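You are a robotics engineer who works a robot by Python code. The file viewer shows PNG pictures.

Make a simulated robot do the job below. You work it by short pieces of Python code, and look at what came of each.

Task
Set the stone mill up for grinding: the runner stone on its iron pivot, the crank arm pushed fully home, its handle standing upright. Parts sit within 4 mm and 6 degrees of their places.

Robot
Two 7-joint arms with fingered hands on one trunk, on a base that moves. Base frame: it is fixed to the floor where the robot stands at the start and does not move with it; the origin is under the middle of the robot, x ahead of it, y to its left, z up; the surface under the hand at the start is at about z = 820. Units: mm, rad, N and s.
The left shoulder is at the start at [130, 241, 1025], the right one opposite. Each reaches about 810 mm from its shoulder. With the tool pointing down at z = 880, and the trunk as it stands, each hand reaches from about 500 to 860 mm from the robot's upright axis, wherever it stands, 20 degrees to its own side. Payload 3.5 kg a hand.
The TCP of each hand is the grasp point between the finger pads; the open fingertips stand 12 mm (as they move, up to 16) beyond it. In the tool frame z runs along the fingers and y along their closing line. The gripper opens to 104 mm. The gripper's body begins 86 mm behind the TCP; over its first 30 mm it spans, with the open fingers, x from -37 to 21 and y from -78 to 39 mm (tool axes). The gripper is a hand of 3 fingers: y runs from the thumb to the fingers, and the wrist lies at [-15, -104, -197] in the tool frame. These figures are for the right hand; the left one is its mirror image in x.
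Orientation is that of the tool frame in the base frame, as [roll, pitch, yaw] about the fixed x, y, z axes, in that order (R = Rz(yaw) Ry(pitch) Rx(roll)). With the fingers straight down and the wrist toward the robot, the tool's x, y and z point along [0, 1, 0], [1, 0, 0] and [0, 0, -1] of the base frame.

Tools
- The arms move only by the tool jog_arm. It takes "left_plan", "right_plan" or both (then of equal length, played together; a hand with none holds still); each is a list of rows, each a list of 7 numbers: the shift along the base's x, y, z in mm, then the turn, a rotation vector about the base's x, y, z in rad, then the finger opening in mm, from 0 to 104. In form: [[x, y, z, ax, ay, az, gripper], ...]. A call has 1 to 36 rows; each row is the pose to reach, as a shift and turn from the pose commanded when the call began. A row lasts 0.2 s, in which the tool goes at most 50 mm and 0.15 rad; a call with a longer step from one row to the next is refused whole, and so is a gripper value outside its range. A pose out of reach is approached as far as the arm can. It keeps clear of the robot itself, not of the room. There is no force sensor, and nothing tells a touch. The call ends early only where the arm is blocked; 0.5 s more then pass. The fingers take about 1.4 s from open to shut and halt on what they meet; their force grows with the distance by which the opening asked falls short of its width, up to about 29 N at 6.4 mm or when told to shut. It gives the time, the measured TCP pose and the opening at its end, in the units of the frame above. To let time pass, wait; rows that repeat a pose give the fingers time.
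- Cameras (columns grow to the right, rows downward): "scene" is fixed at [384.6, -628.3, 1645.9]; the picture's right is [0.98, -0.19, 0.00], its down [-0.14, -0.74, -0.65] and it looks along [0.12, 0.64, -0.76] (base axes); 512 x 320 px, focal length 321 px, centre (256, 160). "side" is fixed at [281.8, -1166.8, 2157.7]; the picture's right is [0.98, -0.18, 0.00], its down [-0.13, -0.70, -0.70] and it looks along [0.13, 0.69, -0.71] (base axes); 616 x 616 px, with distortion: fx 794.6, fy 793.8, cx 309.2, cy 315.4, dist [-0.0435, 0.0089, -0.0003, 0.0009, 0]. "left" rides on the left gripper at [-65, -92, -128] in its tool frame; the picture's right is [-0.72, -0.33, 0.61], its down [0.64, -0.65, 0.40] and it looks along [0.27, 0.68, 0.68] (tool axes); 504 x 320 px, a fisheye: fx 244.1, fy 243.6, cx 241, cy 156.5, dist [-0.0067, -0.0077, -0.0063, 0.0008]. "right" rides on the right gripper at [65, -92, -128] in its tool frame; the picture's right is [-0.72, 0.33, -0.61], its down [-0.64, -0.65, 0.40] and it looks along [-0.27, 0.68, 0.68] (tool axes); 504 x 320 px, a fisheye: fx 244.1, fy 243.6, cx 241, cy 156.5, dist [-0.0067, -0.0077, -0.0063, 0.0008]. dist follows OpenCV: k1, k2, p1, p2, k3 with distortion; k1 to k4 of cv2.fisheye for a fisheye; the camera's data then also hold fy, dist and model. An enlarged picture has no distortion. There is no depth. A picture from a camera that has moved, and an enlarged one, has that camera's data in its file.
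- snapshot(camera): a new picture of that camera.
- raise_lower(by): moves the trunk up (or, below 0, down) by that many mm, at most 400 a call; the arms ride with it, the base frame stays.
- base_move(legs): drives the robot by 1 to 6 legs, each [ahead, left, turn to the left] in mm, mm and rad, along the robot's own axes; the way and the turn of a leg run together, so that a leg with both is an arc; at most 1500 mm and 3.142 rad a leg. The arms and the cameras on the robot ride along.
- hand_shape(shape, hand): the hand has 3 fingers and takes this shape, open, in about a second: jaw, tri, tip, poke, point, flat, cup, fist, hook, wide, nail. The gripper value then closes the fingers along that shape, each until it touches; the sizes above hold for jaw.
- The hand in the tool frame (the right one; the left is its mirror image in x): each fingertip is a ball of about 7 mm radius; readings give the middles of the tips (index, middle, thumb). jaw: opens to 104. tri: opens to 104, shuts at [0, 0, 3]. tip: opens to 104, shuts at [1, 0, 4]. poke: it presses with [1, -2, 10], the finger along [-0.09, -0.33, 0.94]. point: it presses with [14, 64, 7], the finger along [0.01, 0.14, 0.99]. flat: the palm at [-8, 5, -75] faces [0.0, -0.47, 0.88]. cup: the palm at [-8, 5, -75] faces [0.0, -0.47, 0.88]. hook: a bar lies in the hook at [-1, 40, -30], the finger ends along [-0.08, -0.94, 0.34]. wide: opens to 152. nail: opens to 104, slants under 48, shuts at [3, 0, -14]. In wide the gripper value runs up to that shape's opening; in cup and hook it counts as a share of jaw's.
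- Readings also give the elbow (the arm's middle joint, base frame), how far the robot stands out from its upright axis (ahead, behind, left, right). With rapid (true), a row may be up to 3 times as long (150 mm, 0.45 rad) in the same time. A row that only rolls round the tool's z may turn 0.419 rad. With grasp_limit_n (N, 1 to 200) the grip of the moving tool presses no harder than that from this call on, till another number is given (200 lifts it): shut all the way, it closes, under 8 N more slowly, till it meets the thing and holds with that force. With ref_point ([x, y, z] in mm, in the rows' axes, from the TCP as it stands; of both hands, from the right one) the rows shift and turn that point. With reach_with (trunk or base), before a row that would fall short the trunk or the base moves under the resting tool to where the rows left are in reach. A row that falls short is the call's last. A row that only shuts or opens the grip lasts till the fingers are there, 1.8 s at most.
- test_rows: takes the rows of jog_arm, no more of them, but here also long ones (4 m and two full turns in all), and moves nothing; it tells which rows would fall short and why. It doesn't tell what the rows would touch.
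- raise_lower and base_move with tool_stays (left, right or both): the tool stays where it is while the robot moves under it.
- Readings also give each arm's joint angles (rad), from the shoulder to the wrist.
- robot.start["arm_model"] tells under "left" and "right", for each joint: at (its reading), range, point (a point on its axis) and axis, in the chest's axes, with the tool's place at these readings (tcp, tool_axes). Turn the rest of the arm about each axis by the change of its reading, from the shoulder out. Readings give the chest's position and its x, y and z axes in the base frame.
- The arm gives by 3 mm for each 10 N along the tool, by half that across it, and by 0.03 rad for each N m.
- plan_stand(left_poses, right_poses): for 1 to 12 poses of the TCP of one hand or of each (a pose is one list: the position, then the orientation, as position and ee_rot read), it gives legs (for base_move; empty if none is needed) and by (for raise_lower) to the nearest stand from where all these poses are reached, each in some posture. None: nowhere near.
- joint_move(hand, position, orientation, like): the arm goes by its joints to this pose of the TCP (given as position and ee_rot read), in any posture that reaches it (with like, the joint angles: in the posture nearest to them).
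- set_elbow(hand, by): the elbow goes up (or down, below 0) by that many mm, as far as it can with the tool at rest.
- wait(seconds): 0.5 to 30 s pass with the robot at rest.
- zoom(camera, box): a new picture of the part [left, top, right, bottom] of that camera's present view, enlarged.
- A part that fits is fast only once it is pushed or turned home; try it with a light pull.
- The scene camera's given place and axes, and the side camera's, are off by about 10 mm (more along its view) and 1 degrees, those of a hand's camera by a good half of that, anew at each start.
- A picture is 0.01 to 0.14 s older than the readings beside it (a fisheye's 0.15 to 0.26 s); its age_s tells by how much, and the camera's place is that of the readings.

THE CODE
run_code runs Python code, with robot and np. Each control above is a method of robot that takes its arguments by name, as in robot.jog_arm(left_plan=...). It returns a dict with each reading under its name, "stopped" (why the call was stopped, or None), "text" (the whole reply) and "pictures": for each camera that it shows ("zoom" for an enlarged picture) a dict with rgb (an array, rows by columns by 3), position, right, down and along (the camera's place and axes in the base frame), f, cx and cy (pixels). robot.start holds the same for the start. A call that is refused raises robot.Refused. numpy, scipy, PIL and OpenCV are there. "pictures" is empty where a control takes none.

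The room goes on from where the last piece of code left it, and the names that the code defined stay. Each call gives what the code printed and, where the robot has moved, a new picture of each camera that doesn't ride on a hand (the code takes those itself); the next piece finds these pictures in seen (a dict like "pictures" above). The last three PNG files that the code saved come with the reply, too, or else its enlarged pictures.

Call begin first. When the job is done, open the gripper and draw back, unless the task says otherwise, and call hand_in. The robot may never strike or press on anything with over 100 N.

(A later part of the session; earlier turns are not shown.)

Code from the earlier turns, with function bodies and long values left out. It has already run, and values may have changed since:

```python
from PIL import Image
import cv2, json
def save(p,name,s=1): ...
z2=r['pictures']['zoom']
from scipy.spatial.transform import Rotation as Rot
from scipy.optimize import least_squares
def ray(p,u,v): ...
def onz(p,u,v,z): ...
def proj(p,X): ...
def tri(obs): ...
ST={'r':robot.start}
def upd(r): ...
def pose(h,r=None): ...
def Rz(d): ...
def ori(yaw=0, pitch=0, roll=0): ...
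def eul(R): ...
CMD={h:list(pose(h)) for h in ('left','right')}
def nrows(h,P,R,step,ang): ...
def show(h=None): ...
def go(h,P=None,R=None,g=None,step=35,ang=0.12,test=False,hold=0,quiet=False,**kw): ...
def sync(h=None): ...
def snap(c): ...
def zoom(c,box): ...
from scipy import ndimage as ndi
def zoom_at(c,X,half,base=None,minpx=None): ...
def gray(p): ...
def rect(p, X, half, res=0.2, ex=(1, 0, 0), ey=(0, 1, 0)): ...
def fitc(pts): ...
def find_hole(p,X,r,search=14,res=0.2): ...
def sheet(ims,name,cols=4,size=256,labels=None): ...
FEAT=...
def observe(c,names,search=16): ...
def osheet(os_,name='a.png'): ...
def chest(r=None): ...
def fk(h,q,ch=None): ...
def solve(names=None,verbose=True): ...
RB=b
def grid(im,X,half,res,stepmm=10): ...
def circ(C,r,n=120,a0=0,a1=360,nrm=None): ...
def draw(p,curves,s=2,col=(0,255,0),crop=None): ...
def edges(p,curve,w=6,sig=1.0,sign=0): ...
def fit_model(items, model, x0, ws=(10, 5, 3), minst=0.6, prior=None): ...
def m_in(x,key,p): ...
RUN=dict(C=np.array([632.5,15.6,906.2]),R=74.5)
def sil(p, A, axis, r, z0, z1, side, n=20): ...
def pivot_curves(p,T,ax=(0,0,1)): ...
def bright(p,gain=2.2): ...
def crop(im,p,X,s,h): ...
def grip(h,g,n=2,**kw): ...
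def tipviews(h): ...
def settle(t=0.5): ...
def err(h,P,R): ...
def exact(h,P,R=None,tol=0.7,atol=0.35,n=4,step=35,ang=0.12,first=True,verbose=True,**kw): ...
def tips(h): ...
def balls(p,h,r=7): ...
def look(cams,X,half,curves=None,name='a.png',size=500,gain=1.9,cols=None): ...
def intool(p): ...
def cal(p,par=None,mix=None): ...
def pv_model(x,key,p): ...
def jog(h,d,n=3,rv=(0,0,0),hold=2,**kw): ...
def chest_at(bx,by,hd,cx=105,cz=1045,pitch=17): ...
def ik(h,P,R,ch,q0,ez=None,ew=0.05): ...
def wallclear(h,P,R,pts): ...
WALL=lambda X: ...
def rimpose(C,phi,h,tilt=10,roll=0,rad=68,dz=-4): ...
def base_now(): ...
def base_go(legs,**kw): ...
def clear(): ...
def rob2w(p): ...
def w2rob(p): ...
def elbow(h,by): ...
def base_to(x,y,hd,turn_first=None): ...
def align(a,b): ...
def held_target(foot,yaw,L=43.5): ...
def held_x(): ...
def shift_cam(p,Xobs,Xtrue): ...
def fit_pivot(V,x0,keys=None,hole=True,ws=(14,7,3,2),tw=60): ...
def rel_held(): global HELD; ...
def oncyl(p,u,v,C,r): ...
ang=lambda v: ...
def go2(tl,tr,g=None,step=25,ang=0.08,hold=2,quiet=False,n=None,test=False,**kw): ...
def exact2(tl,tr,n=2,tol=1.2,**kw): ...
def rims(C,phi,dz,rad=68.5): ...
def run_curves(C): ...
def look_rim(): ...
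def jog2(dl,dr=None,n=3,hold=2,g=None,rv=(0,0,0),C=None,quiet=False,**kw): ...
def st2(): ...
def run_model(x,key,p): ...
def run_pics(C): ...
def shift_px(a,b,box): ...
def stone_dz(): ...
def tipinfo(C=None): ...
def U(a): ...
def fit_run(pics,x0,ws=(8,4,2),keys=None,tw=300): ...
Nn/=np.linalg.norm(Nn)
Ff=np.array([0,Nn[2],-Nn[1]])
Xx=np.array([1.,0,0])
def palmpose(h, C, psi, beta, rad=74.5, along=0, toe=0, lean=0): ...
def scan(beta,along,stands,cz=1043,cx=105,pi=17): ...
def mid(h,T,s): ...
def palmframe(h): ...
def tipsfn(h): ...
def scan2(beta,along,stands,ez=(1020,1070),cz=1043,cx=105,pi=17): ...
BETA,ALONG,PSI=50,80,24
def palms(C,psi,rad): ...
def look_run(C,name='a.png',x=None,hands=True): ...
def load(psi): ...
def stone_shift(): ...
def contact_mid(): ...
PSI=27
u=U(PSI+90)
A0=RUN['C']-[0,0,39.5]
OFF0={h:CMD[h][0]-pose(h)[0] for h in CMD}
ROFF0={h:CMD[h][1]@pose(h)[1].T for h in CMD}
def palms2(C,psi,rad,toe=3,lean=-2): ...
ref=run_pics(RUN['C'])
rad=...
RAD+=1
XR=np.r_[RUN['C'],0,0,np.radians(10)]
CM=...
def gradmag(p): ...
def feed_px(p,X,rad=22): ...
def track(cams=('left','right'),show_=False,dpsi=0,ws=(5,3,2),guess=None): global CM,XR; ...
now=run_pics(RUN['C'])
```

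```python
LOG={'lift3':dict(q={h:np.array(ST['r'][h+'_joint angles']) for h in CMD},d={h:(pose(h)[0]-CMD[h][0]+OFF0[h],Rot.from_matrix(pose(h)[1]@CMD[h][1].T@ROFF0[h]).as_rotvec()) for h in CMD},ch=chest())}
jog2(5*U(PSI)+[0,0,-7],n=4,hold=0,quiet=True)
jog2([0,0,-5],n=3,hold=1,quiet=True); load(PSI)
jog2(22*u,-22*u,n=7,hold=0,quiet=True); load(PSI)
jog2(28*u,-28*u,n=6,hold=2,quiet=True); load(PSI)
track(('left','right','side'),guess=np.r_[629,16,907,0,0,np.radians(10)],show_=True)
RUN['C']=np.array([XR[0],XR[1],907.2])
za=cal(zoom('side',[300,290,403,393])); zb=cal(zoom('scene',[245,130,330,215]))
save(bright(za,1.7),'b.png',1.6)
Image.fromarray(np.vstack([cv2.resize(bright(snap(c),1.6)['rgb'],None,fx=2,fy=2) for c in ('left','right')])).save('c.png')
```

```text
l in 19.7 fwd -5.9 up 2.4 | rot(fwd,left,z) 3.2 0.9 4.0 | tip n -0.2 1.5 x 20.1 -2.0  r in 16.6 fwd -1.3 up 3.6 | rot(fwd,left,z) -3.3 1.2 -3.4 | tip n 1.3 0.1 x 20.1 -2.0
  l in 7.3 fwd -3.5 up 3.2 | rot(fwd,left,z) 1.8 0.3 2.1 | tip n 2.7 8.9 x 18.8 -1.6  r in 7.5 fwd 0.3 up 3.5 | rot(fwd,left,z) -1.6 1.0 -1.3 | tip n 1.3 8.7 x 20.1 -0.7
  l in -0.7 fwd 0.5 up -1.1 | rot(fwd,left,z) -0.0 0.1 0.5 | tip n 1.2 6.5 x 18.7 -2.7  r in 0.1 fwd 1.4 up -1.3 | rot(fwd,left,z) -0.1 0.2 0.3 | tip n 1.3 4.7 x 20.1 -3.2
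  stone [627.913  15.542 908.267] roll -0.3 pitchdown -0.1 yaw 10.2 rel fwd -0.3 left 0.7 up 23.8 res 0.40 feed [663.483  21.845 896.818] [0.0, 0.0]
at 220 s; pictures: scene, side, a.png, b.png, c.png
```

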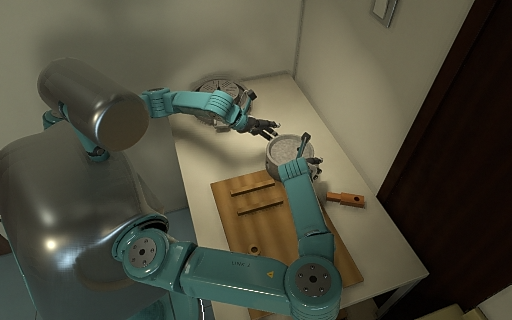

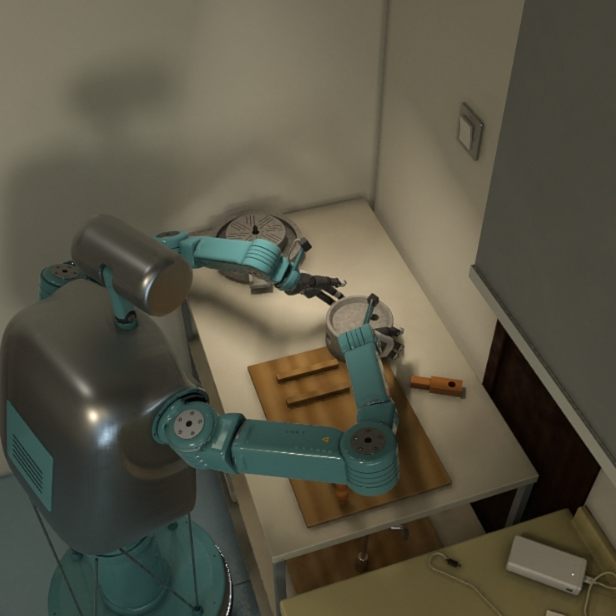

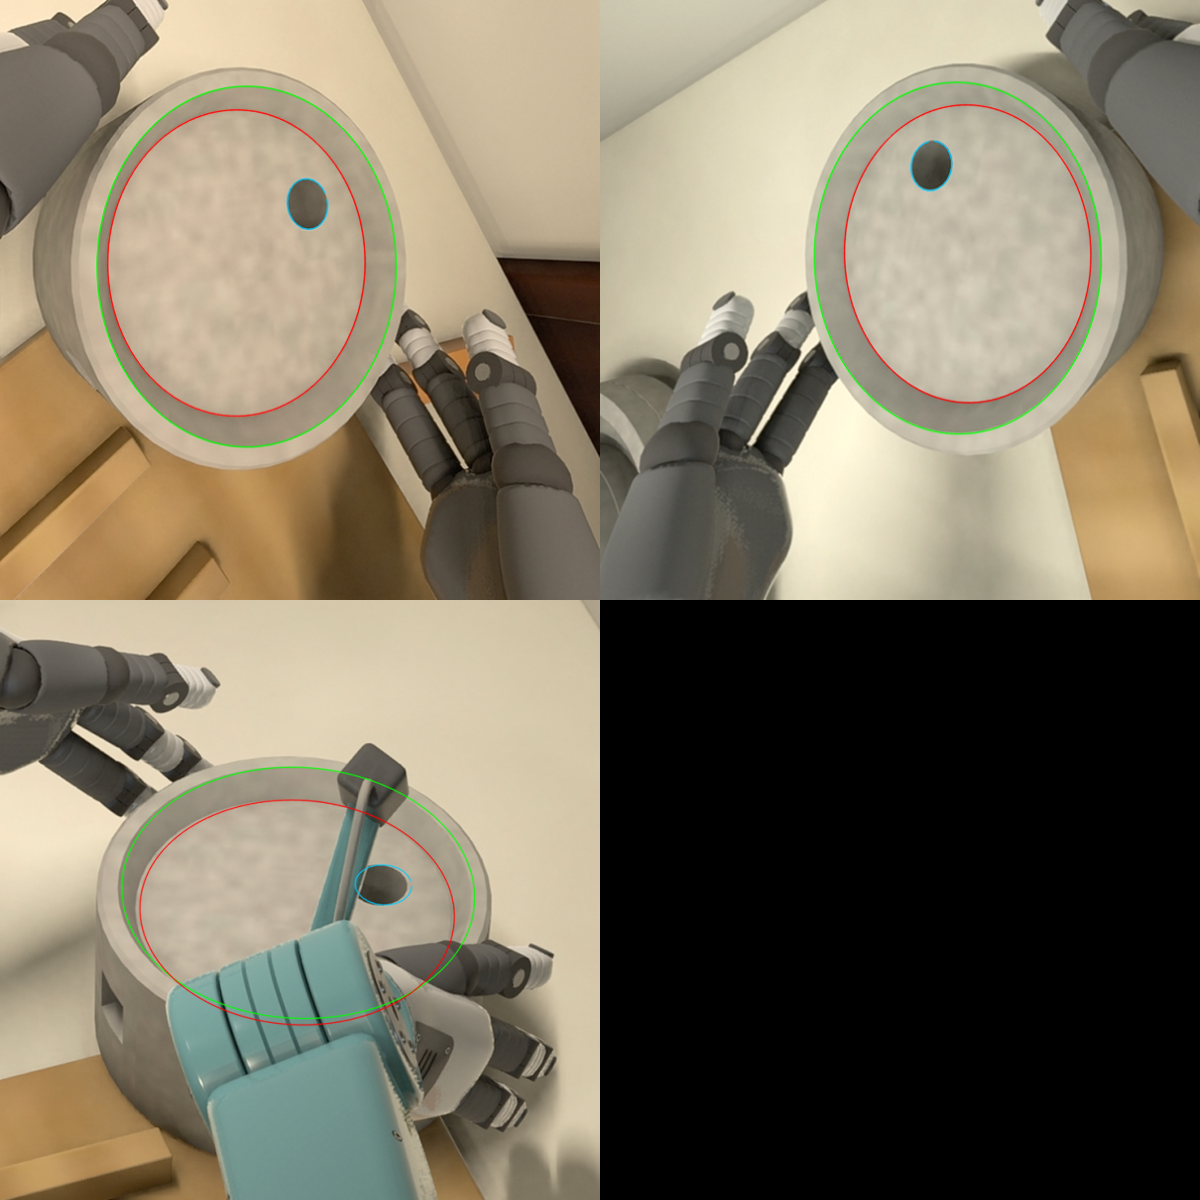

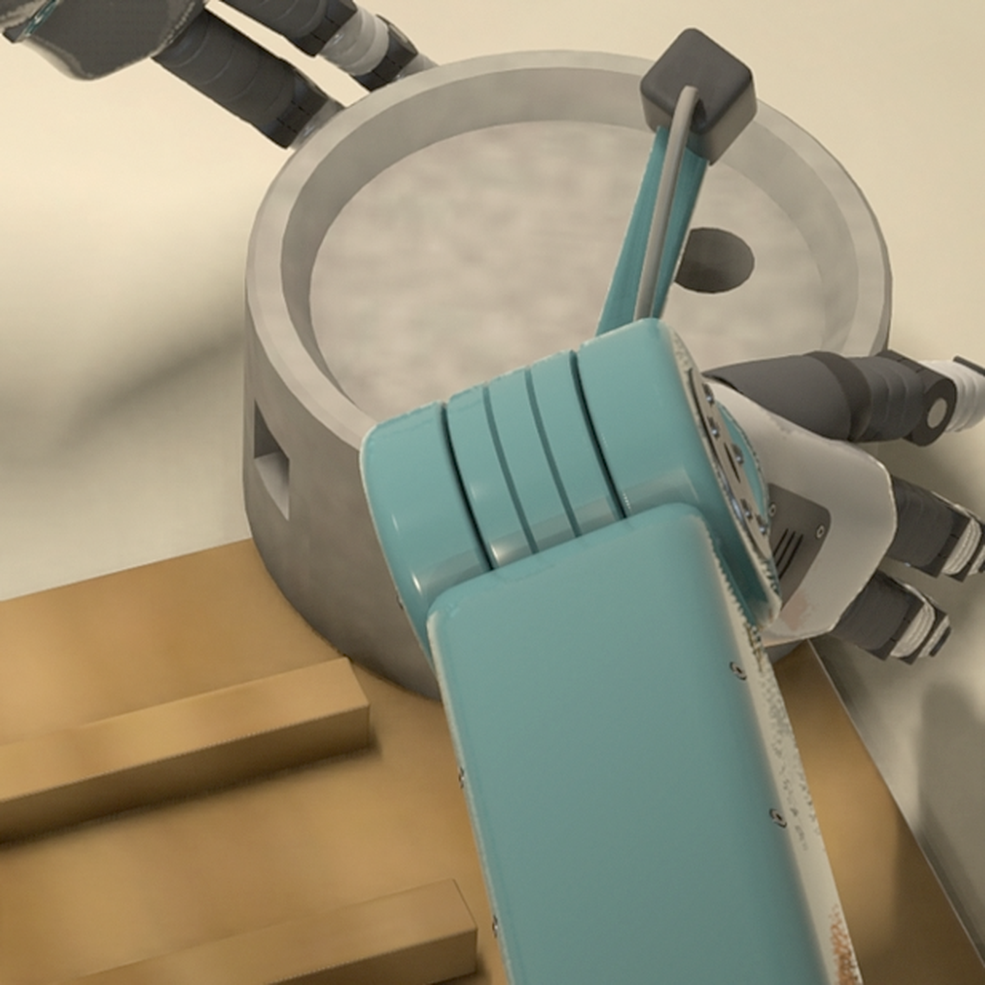

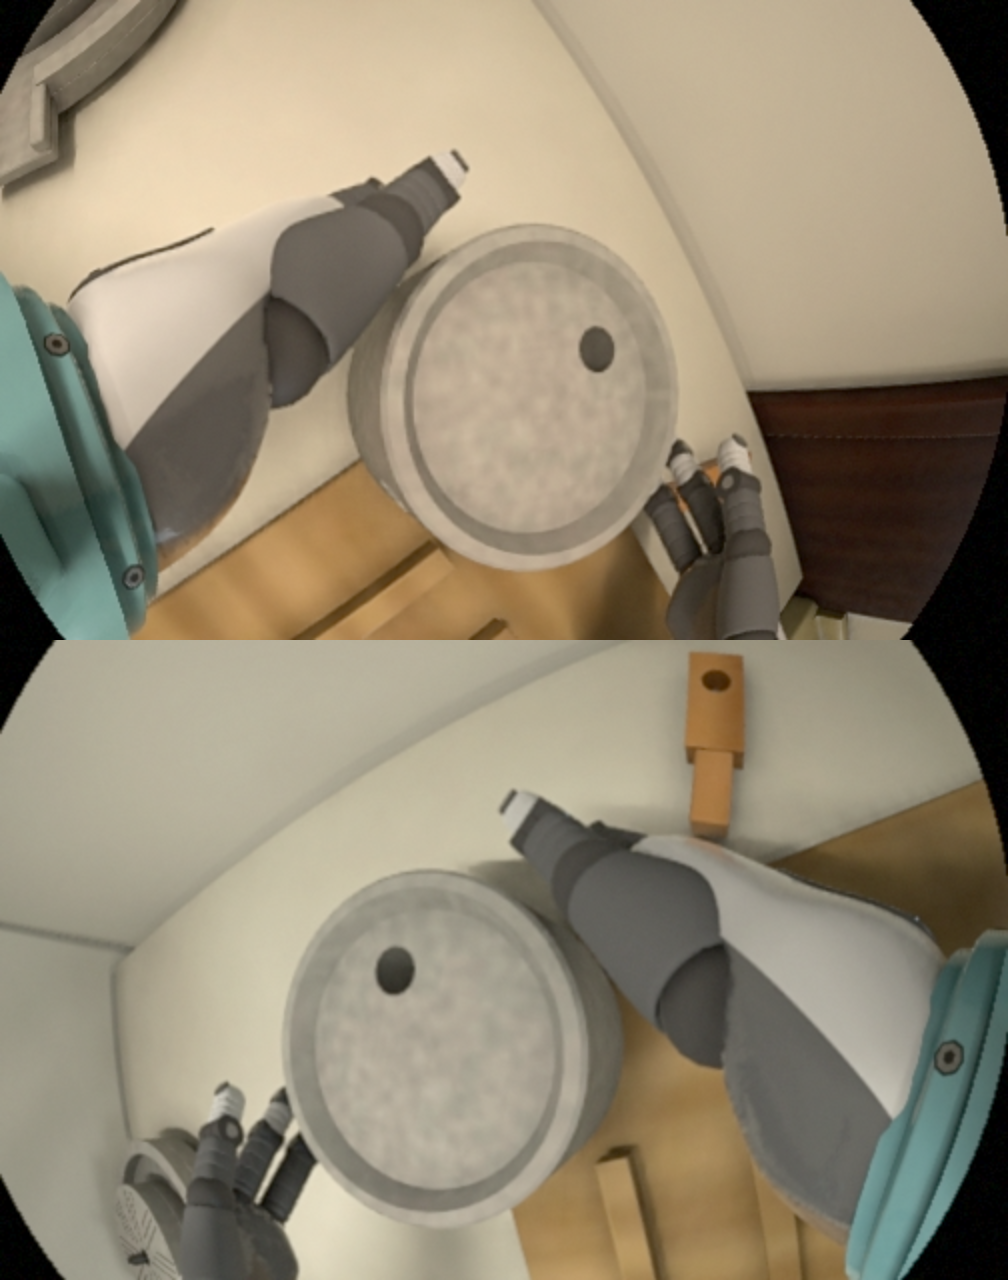

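```python
def jac(h,q,c,ch):
    P,T,_=fk(h,q,ch); J=np.zeros((6,7))
    for i in range(7):
        dq=np.zeros(7); dq[i]=1e-4; P2,T2,_=fk(h,q+dq,ch)
        J[:3,i]=((P2+T2@c)-(P+T@c))/1e-4/1000; J[3:,i]=Rot.from_matrix(T2@T.T).as_rotvec()/1e-4
    return J,T
ch30=chest(); ch40=chest_at(24,-185,39.5)
cf=lambda s: np.array([8.*s,5,-75])+78*Ff+5*Nn+np.array([3.*s,0,0])
cases=[]
def addcase(name,ch,psi,qs,cs,ds,rs):
    for h,s,q,c,d,r_ in zip(('left','right'),(1,-1),qs,cs,ds,rs):
        Jc,T=jac(h,np.array(q),c,ch); Jt,_=jac(h,np.array(q),np.zeros(3),ch); uo=s*U(psi+90)
        dv=d[0]*uo-d[1]*U(psi)-np.array([0,0,d[2]]); rv=None if r_ is None else np.radians(r_[0]*U(psi)+r_[1]*U(psi+90)+np.array([0,0,r_[2]]))
        cases.append((name,Jc,Jt,uo,dv,rv))
addcase(0,ch40,46.6,[[1.674,0.028,-1.203,1.269,1.443,-0.885,-0.44],[1.84,0.923,-1.428,1.054,2.456,-1.504,-1.656]],[np.array([0,-21,5.])]*2,[(6.9,-2.3,7.5),(9.8,0.5,5.5)],[None,None])
addcase(1,ch30,24,[[1.574,0.129,-1.147,1.646,0.791,-1.361,2.684],[2.196,0.942,-1.88,2.1,1.133,-0.876,2.908]],[cf(1),cf(-1)],[(12.2,-5.1,8.5),(11.9,-3.2,8.8)],[(1.85,1.0,2.35),(-1.9,0.9,-2.4)])
addcase(2,ch30,27,[LOG['lift3']['q'][h] for h in ('left','right')],[cf(1),cf(-1)],[(18.7,-8.3,9.3),(19.0,-4.6,10.4)],[(2.6,1.35,4.1),(-2.5,1.85,-3.3)])
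q0=np.array([1.95,0.75,-1.3,1.6,1.25,-1.4,0.9]); qn,e,pts,m=ik('right',np.array([640,-230,880.]),ori(0,0),chest_at(0,0,0),q0,1050); Jn,Tn=jac('right',qn,np.zeros(3),chest_at(0,0,0))
def Cm(x): return np.diag(np.exp(-x[[0,0,1,1,2,2,3]]))
def res(x):
    C=Cm(x); o=[]
    for k,Jc,Jt,uo,dv,rv in cases:
        F=x[4+2*k]*uo+np.array([0,0,-x[5+2*k]]); dx=Jt@C@Jc[:3].T@F
        o+=list((dx[:3]*1000-dv)/1.2)
        if rv is not None: o+=list(np.degrees(dx[3:]-rv)/0.25)
    Cn=Jn@C@Jn.T; o.append((Cn[2,2]*1e4-3)/0.01)
    return np.array(o)
s=least_squares(res,np.r_[np.log([1500,1000,200,50]),30,15,35,15,50,15]); xk=s.x
print('K',np.exp(xk[:4]),'F,Fv',xk[4:].reshape(3,2),'ratio',xk[5::2]/xk[4::2],'rms',np.sqrt(np.mean(s.fun**2)))
Cn=Jn@Cm(xk)@Jn.T; print('nominal mm/10N',np.diag(Cn)[:3]*1e4,'rad/Nm',np.diag(Cn)[3:])
```

```text
K [2229.508 1480.309  141.66    19.936] F,Fv [[23.635  4.268]
 [24.985  6.951]
 [37.696  9.404]] ratio [0.181 0.278 0.249] rms 0.6173103738535535
nominal mm/10N [3.087 5.926 3.   ] rad/Nm [0.024 0.007 0.035]
at 220 s; pictures: none, as the robot has not moved
```

```python
def fpose(h,C,psi,beta,rad,ref=(109.7,2,8),toe=0,lean=0):
    s=1 if h=='left' else -1
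    _,R=palmpose(h,C,psi,beta,rad,0,toe,lean)
    pt=np.array([8.*s,5,-75])+ref[0]*Ff+ref[1]*Nn+ref[2]*(-s*Xx)
    return np.array(C)+rad*s*U(psi+90)-R@pt,R
def tipsq(C,psi,rad,toe=0,lean=0,off=True):
    out=[]
    for h in ('left','right'):
        P,R=fpose(h,C,psi,BETA,rad,toe=toe,lean=lean); out.append((P+OFF0[h],ROFF0[h]@R) if off else (P,R))
    return out
def contact_mid(): return np.mean([tips(h)[:2].mean(0) for h in ('left','right')],0)
def contact_mid():
    return np.mean([palmframe(h)[0]+109.7*palmframe(h)[1]+2*palmframe(h)[2]+8*palmframe(h)[3] for h in ('left','right')],0)
BETA=50; PSI=26; u=U(PSI+90); A0=RUN['C']-[0,0,27]
exact2(*tipsq(A0,PSI,88,off=False),step=12); settle(1.0)
tipinfo(); print(tipsfn('left')[:2],tipsfn('right')[:2])
XR=np.r_[RUN['C'],0,0,np.radians(10)]; CM=contact_mid(); track(show_=True)
```

```text
left at [572.6  12.4 940.5] rest [0.381 0.259 0.047] [-0.12   0.379 -0.054] cmd-meas [2.741 1.922 1.702] elb [238.5, 264.5, 957.3]
right at [591.3 -25.8 941.5] rest [ 0.521 -0.169 -0.953] [ 0.006  0.25  -0.659] cmd-meas [-3.129  2.465  0.928] elb [513.4, -476.2, 1089.6]
left r [88.87  83.611 90.063] z [-15.698 -37.914  39.202] az [113.139 119.257 117.838]
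right r [88.084 86.851 88.779] z [-13.859 -37.602  38.77 ] az [-59.755 -66.766 -65.435]
[[104.271   1.221  18.7  ]
 [115.239   6.473  -2.7  ]] [[104.407   1.262  20.1  ]
 [115.625   2.526  -3.4  ]]
  stone [628.899  14.485 908.376] roll 1.6 pitchdown 0.7 yaw 12.5 rel fwd 0.2 left -1.8 up 27.4 res 0.49 feed [663.383  22.18  896.664] [0.6, 0.6]
at 223 s; pictures: scene, side, a.png
```

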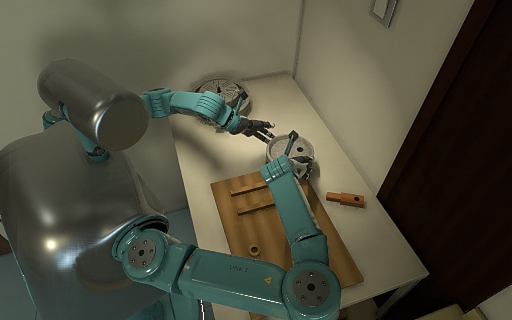

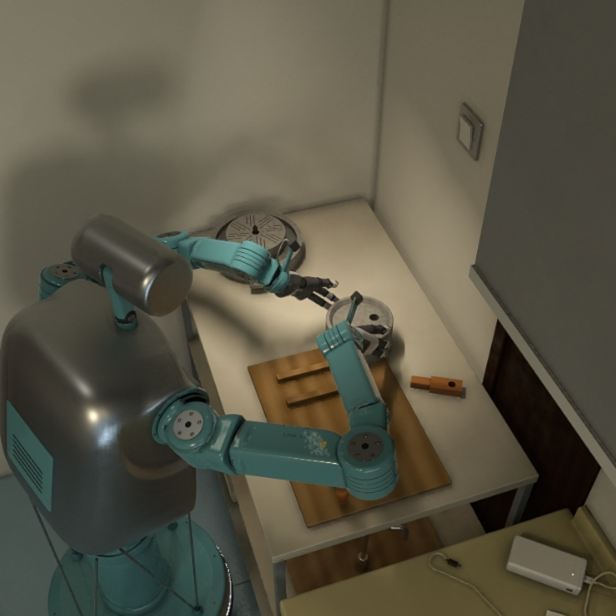

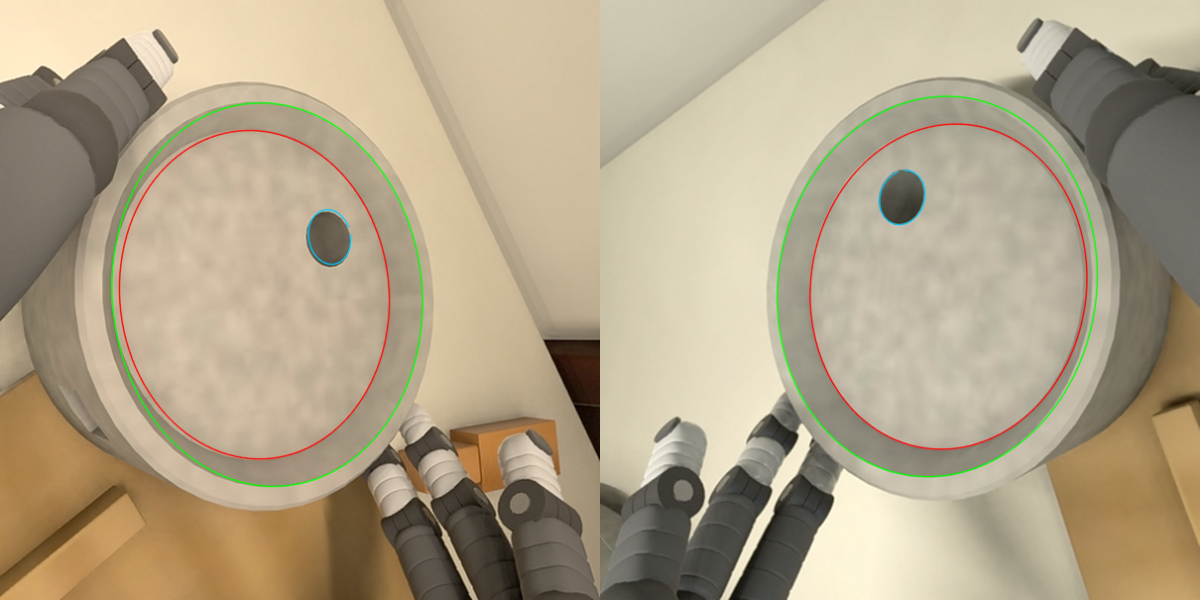

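```python
for h in ('left','right'): upd(robot.hand_shape(shape='flat',hand=h))
settle(1.0); print(tipsfn('left')[:2],tipsfn('right')[:2])
REL={}
def track(show_=False,guess=None,ws=(6,3,2),q=False):
    global XR
    psi=ang(palmframe('left')[1]+palmframe('right')[1]); xs=[]; ims=[]; s=''
    keys={'left':[('in',psi+150,psi+390),('floor',psi+150,psi+390),('feed',0,1)],'right':[('in',psi-30,psi+210),('floor',psi-30,psi+210),('feed',0,1)]}
    for h in ('left','right'):
        P,R=pose(h)
        if guess is not None or h not in REL: x0=np.array(XR if guess is None else guess,float)
        else:
            c,a,fd=REL[h]; a=R@a; x0=np.r_[P+R@c,np.cross([0,0,1],a)[:2],np.radians(ang(R@fd))]
        p=cal(zoom_at(h,x0[:3]-[0,0,5],92,cal(snap(h))),mix=1.0)
        Fg=run_model(x0,('feed',0,1),None).mean(0); uv=feed_px(p,Fg); o,d=ray(p,*uv); best=None
        for dd in (0,3,-3,7,-7):
            xi=x0.copy(); xi[:3]+=o+d*(np.linalg.norm(Fg-o)+dd)-Fg
            x,e=fit_run([p],xi,ws=ws,keys=keys,tw=10)
            if best is None or e<best[1]: best=(x,e)
            if e<0.2: break
        x,e=best; xs.append(x); Rr=Rot.from_rotvec([x[3],x[4],0]); a=Rr.apply([0,0,1.])
        REL[h]=(R.T@(x[:3]-P),R.T@a,R.T@U(np.degrees(x[5])))
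        O,f,n,xx=palmframe(h); t=O+109.7*f+2*n+8*xx-x[:3]; fw=U(psi)-a*(a@U(psi))
        s+=' | %s tips below top %.1f ahead %.1f res %.2f'%(h[0],-t@a,t@fw,e)
        ims.append(draw(bright(p,1.7),[run_model(x,k,p) for k in [('in',0,360),('floor',0,360),('feed',0,1)]],1.2))
    XR=np.mean(xs,0); tl=np.degrees(XR[3:5])
    if not q: print('  t%.1f stone'%ST['r']['time'],XR[:3],'diff',xs[0][:3]-xs[1][:3],'roll %.1f pitchdown %.1f yaw %.1f'%(tl@U(psi)[:2],tl@U(psi+90)[:2],np.degrees(XR[5])),s)
    if show_: sheet(ims,'a.png',2,600)
track(guess=np.r_[RUN['C'],0,0,np.radians(10)])
OFF0={h:CMD[h][0]-pose(h)[0] for h in CMD}; ROFF0={h:CMD[h][1]@pose(h)[1].T for h in CMD}
for rad,k in ((79,0),(71,0.25),(63,0.5),(56,0.75)):
    r=go2(*tipsq(A0,PSI,rad,3.8*k,3.3*k),n=4,hold=2,quiet=True); print(rad); load(PSI)
    if r.get('stopped'): break
RAD=rad; track(show_=True,guess=np.r_[RUN['C'],0,0,np.radians(10)]); tipinfo()
```

```text
[[104.271   1.221  18.7  ]
 [115.239   6.473  -2.7  ]] [[104.407   1.262  20.1  ]
 [115.625   2.526  -3.4  ]]
  t226.1 stone [627.325  16.11  908.793] diff [-1.155 -0.141  0.232] roll -0.2 pitchdown 0.1 yaw 10.3  | l tips below top 28.1 ahead 1.1 res 0.05 | r tips below top 27.4 ahead 0.0 res 0.03
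79
  l in 0.3 fwd -0.4 up 0.7 | rot(fwd,left,z) 0.3 -0.2 0.2 | tip n -0.4 -0.3 x 20.0 -2.3  r in 0.8 fwd -0.1 up 0.3 | rot(fwd,left,z) 0.2 0.2 -0.5 | tip n 1.3 2.5 x 20.1 -3.4
71
  l in 3.6 fwd -2.1 up 1.3 | rot(fwd,left,z) 0.9 0.1 1.2 | tip n -3.1 -2.4 x 20.8 -3.1  r in 2.4 fwd -1.2 up 0.6 | rot(fwd,left,z) -0.9 0.2 -0.9 | tip n -0.6 -0.2 x 20.5 -2.9
63
  l in 8.9 fwd -3.7 up 2.0 | rot(fwd,left,z) 2.0 0.1 1.9 | tip n -1.3 -1.8 x 20.5 -3.0  r in 7.8 fwd -0.9 up -0.8 | rot(fwd,left,z) -1.9 0.6 -2.2 | tip n 0.1 -0.2 x 19.5 -2.9
56
  l in 15.1 fwd -5.7 up 2.3 | rot(fwd,left,z) 3.4 0.4 3.2 | tip n -0.4 0.4 x 19.1 -2.9  r in 12.7 fwd -2.2 up 0.4 | rot(fwd,left,z) -2.9 0.6 -3.2 | tip n -0.6 -0.2 x 20.6 -2.9
  t232.9 stone [627.322  15.929 908.746] diff [ 0.175  2.481 -1.605] roll -0.1 pitchdown 0.2 yaw 10.3  | l tips below top 26.4 ahead 1.9 res 0.02 | r tips below top 27.2 ahead -1.4 res 0.03
left r [80.178 79.466 78.562] z [-14.244 -37.266  40.237] az [111.296 118.108 116.103]
right r [77.4   77.25  76.009] z [-12.696 -35.867  39.917] az [-60.72  -69.148 -67.157]
at 233 s; pictures: scene, side, a.png
```

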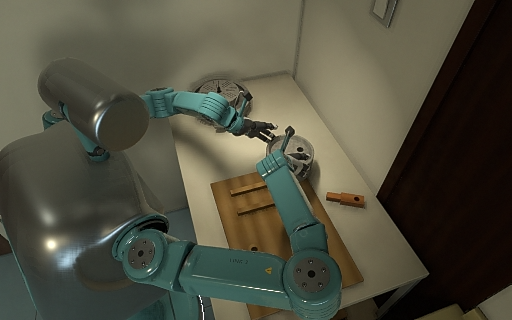

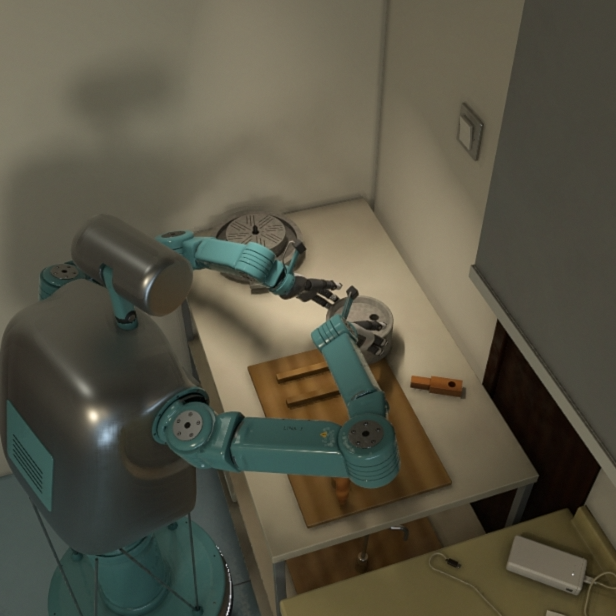

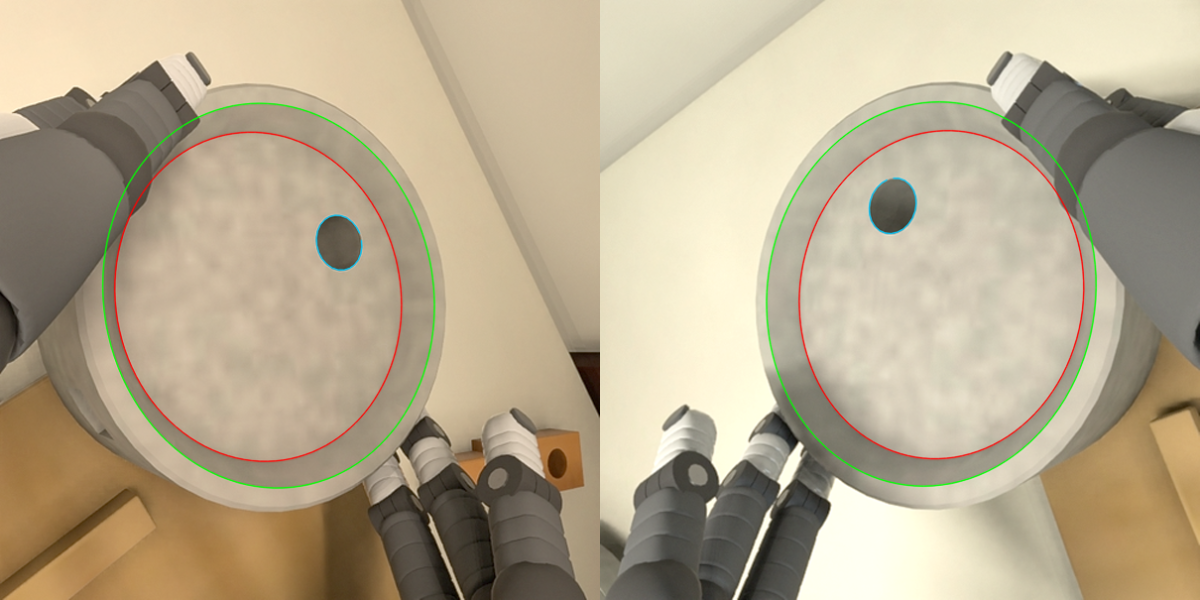

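```python
d0=None
for i in range(5):
    r=jog2([0,0,4],n=3,hold=1,quiet=True); load(PSI); track()
    if r.get('stopped'): break
    O,f,n,xx=palmframe('left'); dep=XR[2]-contact_mid()[2]
    if dep<21: print('slipping'); break
track(show_=True)
```

```text
l in 15.4 fwd -6.3 up 5.8 | rot(fwd,left,z) 3.4 0.7 3.3 | tip n 1.2 0.0 x 18.9 -4.2  r in 14.6 fwd -6.7 up 5.5 | rot(fwd,left,z) -2.8 0.8 -3.5 | tip n 1.8 1.0 x 18.5 -4.0
  t234.2 stone [628.356  16.173 907.714] diff [-2.293 -0.236  0.154] roll -0.2 pitchdown 0.1 yaw 10.1  | l tips below top 25.9 ahead 2.7 res 0.04 | r tips below top 26.8 ahead -0.3 res 0.18
  l in 15.4 fwd -6.7 up 8.9 | rot(fwd,left,z) 3.1 1.2 3.6 | tip n 1.2 1.5 x 18.9 -2.8  r in 15.1 fwd -6.0 up 7.2 | rot(fwd,left,z) -2.4 1.6 -3.4 | tip n 1.8 0.9 x 18.5 -3.3
  t235.5 stone [627.856  15.801 907.876] diff [-1.785 -0.976 -1.002] roll -0.1 pitchdown 0.0 yaw 10.1  | l tips below top 25.4 ahead 3.0 res 0.19 | r tips below top 26.2 ahead -1.3 res 0.00
  l in 16.2 fwd -7.9 up 10.8 | rot(fwd,left,z) 2.7 1.7 3.4 | tip n 1.5 1.0 x 19.1 -2.3  r in 16.7 fwd -3.1 up 9.7 | rot(fwd,left,z) -2.3 2.4 -3.7 | tip n 1.8 0.9 x 18.5 -3.3
  t236.6 stone [626.651  14.257 908.384] diff [-1.092  1.373 -0.31 ] roll -0.2 pitchdown 0.1 yaw 8.7  | l tips below top 24.9 ahead 4.4 res 0.19 | r tips below top 25.7 ahead -2.2 res 0.18
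  l in 15.7 fwd -7.5 up 10.0 | rot(fwd,left,z) 2.9 1.5 3.6 | tip n 2.8 1.0 x 20.4 -2.7  r in 15.9 fwd -2.8 up 9.2 | rot(fwd,left,z) -2.3 2.4 -3.8 | tip n 0.6 0.9 x 20.3 -3.3
  t237.8 stone [626.525  14.253 908.28 ] diff [-0.862  1.004 -0.355] roll -0.1 pitchdown 0.1 yaw 8.8  | l tips below top 19.8 ahead 4.3 res 0.02 | r tips below top 21.0 ahead -2.8 res 0.05
slipping
  t237.8 stone [626.515  14.254 908.274] diff [-0.908  1.028 -0.45 ] roll -0.1 pitchdown 0.1 yaw 8.8  | l tips below top 19.7 ahead 4.3 res 0.01 | r tips below top 21.0 ahead -2.8 res 0.16
at 238 s; pictures: scene, side, a.png
```

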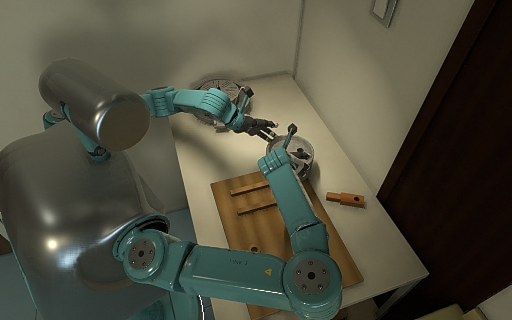

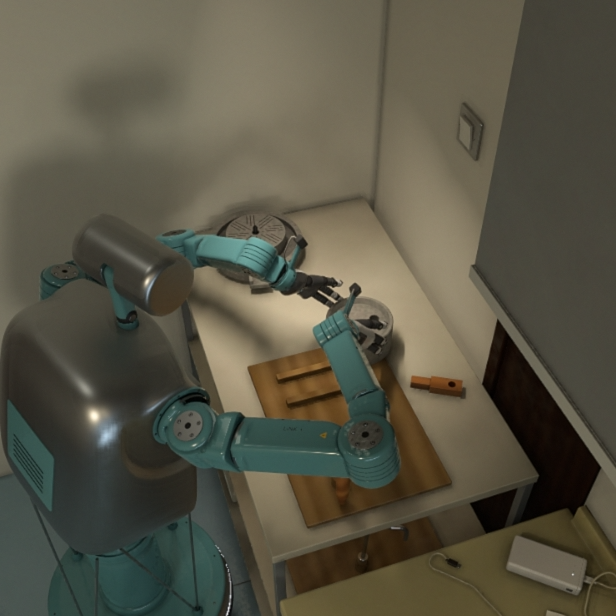

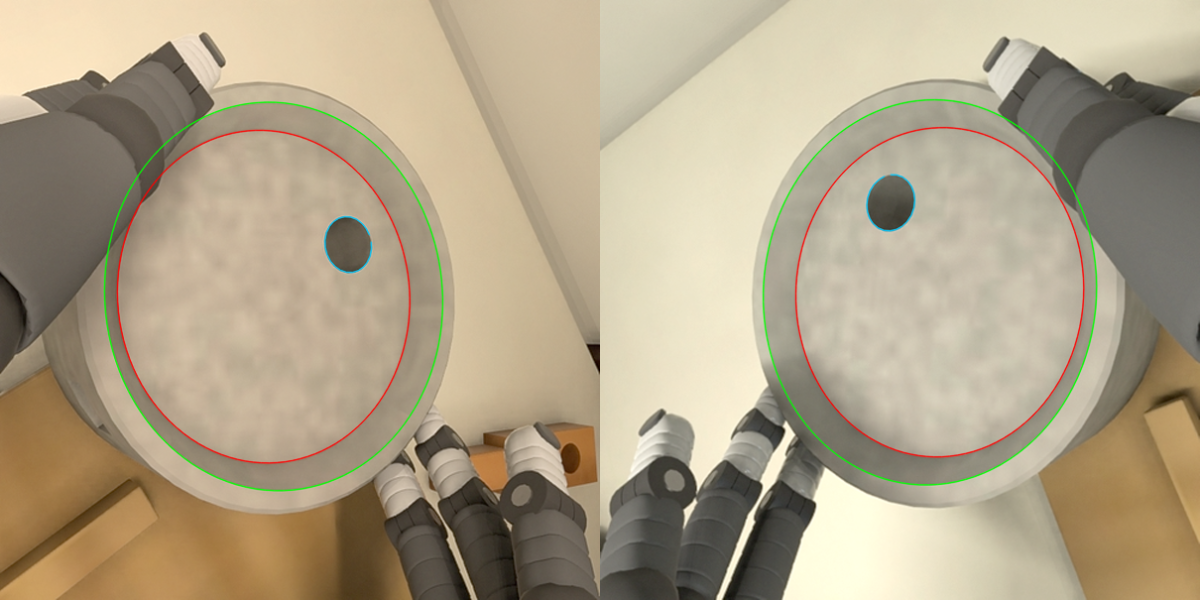

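```python
for i in range(5):
    r=jog2([0,0,-4],n=3,hold=1,quiet=True); load(PSI); track()
jog2([0,0,6],n=3,hold=0,quiet=True)
jog2(20*u,-20*u,n=7,hold=0,quiet=True); jog2(24*u,-24*u,n=5,hold=2,quiet=True); load(PSI)
track(guess=XR,show_=True)
```

```text
l in 14.5 fwd -6.5 up 8.1 | rot(fwd,left,z) 3.1 1.0 3.5 | tip n 2.3 1.0 x 20.1 -2.7  r in 16.8 fwd -3.1 up 7.5 | rot(fwd,left,z) -2.8 1.9 -4.1 | tip n 2.3 2.2 x 21.1 -1.8
  t239.1 stone [626.937  13.458 907.137] diff [-1.088 -0.333 -0.939] roll -0.2 pitchdown 0.1 yaw 9.1  | l tips below top 19.8 ahead 3.7 res 0.13 | r tips below top 21.6 ahead -2.2 res 0.18
  l in 14.3 fwd -5.2 up 4.6 | rot(fwd,left,z) 3.4 0.5 3.3 | tip n 3.1 0.7 x 21.2 -2.3  r in 16.2 fwd -1.4 up 3.6 | rot(fwd,left,z) -3.0 1.3 -4.2 | tip n 2.1 2.6 x 20.2 -2.7
  t240.4 stone [626.183  13.433 908.135] diff [ 0.377  0.323 -1.391] roll -0.1 pitchdown 0.0 yaw 9.0  | l tips below top 20.3 ahead 3.1 res 0.19 | r tips below top 22.1 ahead -1.8 res 0.18
  l in 14.9 fwd -5.4 up 3.7 | rot(fwd,left,z) 3.8 -0.4 3.1 | tip n 3.1 2.3 x 21.2 -1.8  r in 16.3 fwd -1.6 up 1.7 | rot(fwd,left,z) -3.4 0.7 -4.1 | tip n 0.9 1.4 x 19.8 -2.1
  t241.7 stone [627.101  13.488 906.966] diff [-0.266  1.434 -1.608] roll -0.1 pitchdown 0.0 yaw 9.1  | l tips below top 21.0 ahead 3.4 res 0.14 | r tips below top 22.2 ahead -1.6 res 0.18
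  l in 13.4 fwd -3.0 up -0.7 | rot(fwd,left,z) 4.0 -0.9 3.0 | tip n 0.8 0.9 x 20.2 -2.4  r in 15.2 fwd -1.0 up -1.1 | rot(fwd,left,z) -3.8 0.2 -4.1 | tip n 2.0 1.4 x 21.0 -2.1
  t243.0 stone [626.325  13.632 907.487] diff [-0.779 -0.548 -1.048] roll -0.2 pitchdown 0.0 yaw 9.0  | l tips below top 20.5 ahead 2.8 res 0.18 | r tips below top 22.9 ahead -1.5 res 0.02
  l in 14.7 fwd -4.2 up -4.0 | rot(fwd,left,z) 4.3 -1.5 3.4 | tip n 1.9 2.2 x 19.9 -3.2  r in 15.5 fwd -2.5 up -3.0 | rot(fwd,left,z) -4.1 -0.4 -4.4 | tip n 2.1 1.4 x 20.2 -2.4
  t244.3 stone [626.785  14.28  907.456] diff [-1.376  0.236  0.62 ] roll -0.2 pitchdown 0.1 yaw 9.1  | l tips below top 21.0 ahead 3.6 res 0.19 | r tips below top 23.2 ahead -0.7 res 0.17
  l in 0.9 fwd 0.1 up 1.2 | rot(fwd,left,z) 0.3 -0.3 -0.1 | tip n 6.0 2.2 x 18.6 -2.5  r in 0.7 fwd 1.4 up -0.0 | rot(fwd,left,z) -0.0 0.2 -0.2 | tip n 2.9 1.9 x 20.1 -3.0
  t248.8 stone [626.398  14.53  907.784] diff [-0.962  2.292 -0.849] roll -0.1 pitchdown -0.0 yaw 9.2  | l tips below top 25.5 ahead 2.1 res 0.10 | r tips below top 26.4 ahead -0.1 res 0.05
at 249 s; pictures: scene, side, a.png
```

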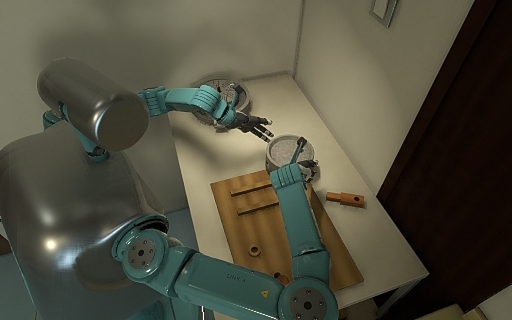

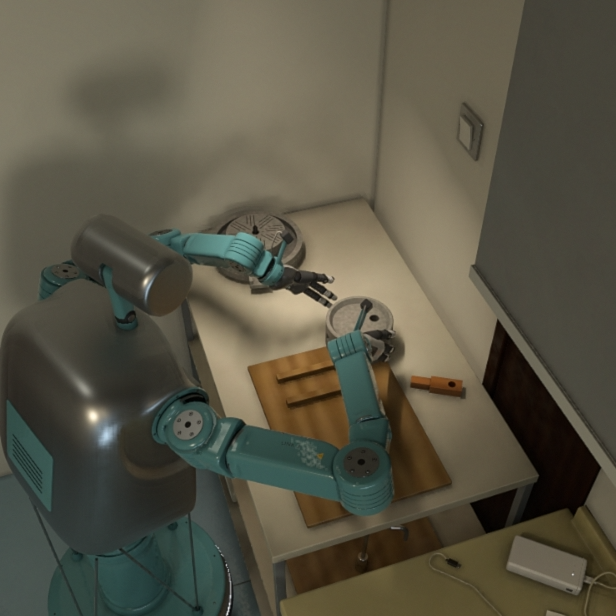

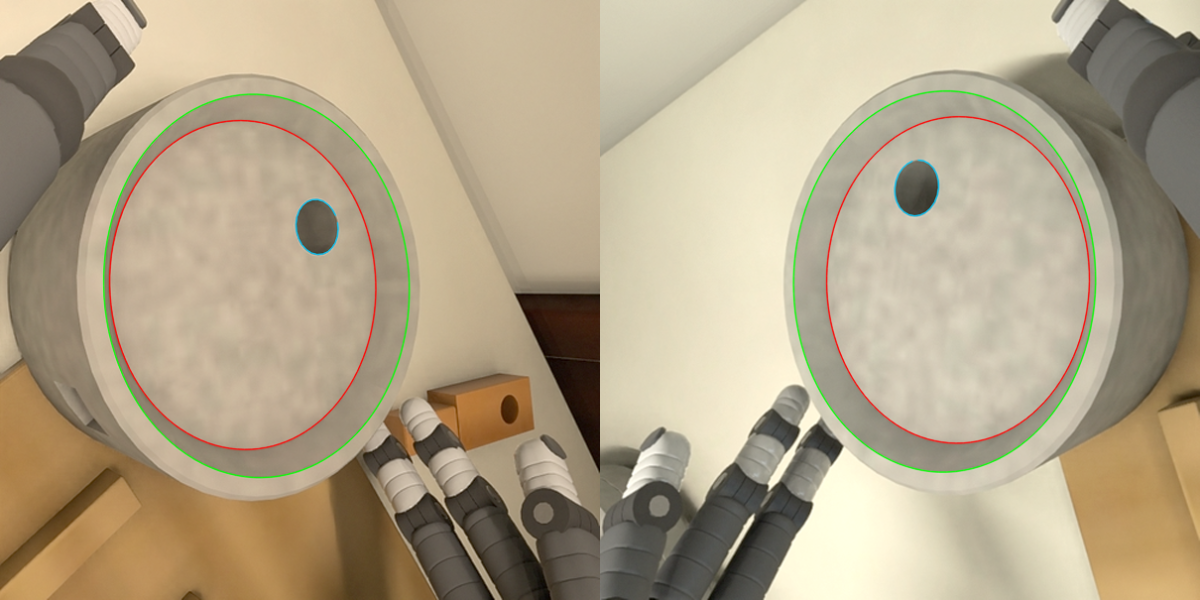

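```python
RUN['C']=np.array([XR[0],XR[1],907.4])
Z2=cal(z2); RBc=cal(RB)
def line_tri(obsA,obsB):
    # two image lines -> 3D line (point, dir)
    pl=[]
    for p,a,b in (obsA,obsB):
        o,d1=ray(p,*a); _,d2=ray(p,*b); n=np.cross(d1,d2); n/=np.linalg.norm(n); pl.append((n,n@o))
    d=np.cross(pl[0][0],pl[1][0]); d/=np.linalg.norm(d)
    X=np.linalg.solve(np.array([pl[0][0],pl[1][0],d]),[pl[0][1],pl[1][1],d@RUN['C']]); return X,d
for z in (830.5,):
    print('left edge',onz(Z2,0,291,z),onz(Z2,66,275,z),onz(RBc,75/2,1007/2,z),onz(RBc,393/2,773/2,z))
    print('right edge',onz(Z2,276,321,z),onz(Z2,433,615,z),onz(RBc,842/2,740/2,z),onz(RBc,1007/2,850/2,z))
# crank close-ups from both hands
CK=FEAT['crank'][0]
ca=cal(zoom_at('side',CK+[-30,12,-8],70,cal(snap('side')))); cb=cal(zoom_at('left',CK+[-30,12,-8],75,cal(snap('left')))); cc=cal(zoom_at('right',CK+[-30,12,-8],75,cal(snap('right'))))
save(bright(ca,1.7),'a.png',1.6); sheet([bright(cb,1.7)['rgb'],bright(cc,1.7)['rgb']],'b.png',2,756)
cd=zoom('side',[315,325,365,375]); save(bright(cd,2.4),'c.png',1.3)
```

```text
left edge [513.572  11.244 830.5  ] [556.852  16.452 830.5  ] [465.589   4.611 830.5  ] [559.289  17.05  830.5  ]
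right edge [676.268 -46.442 830.5  ] [ 705.97  -277.685  830.5  ] [676.173 -49.474 830.5  ] [ 686.448 -121.212  830.5  ]
at 249 s; pictures: a.png, b.png, c.png
```

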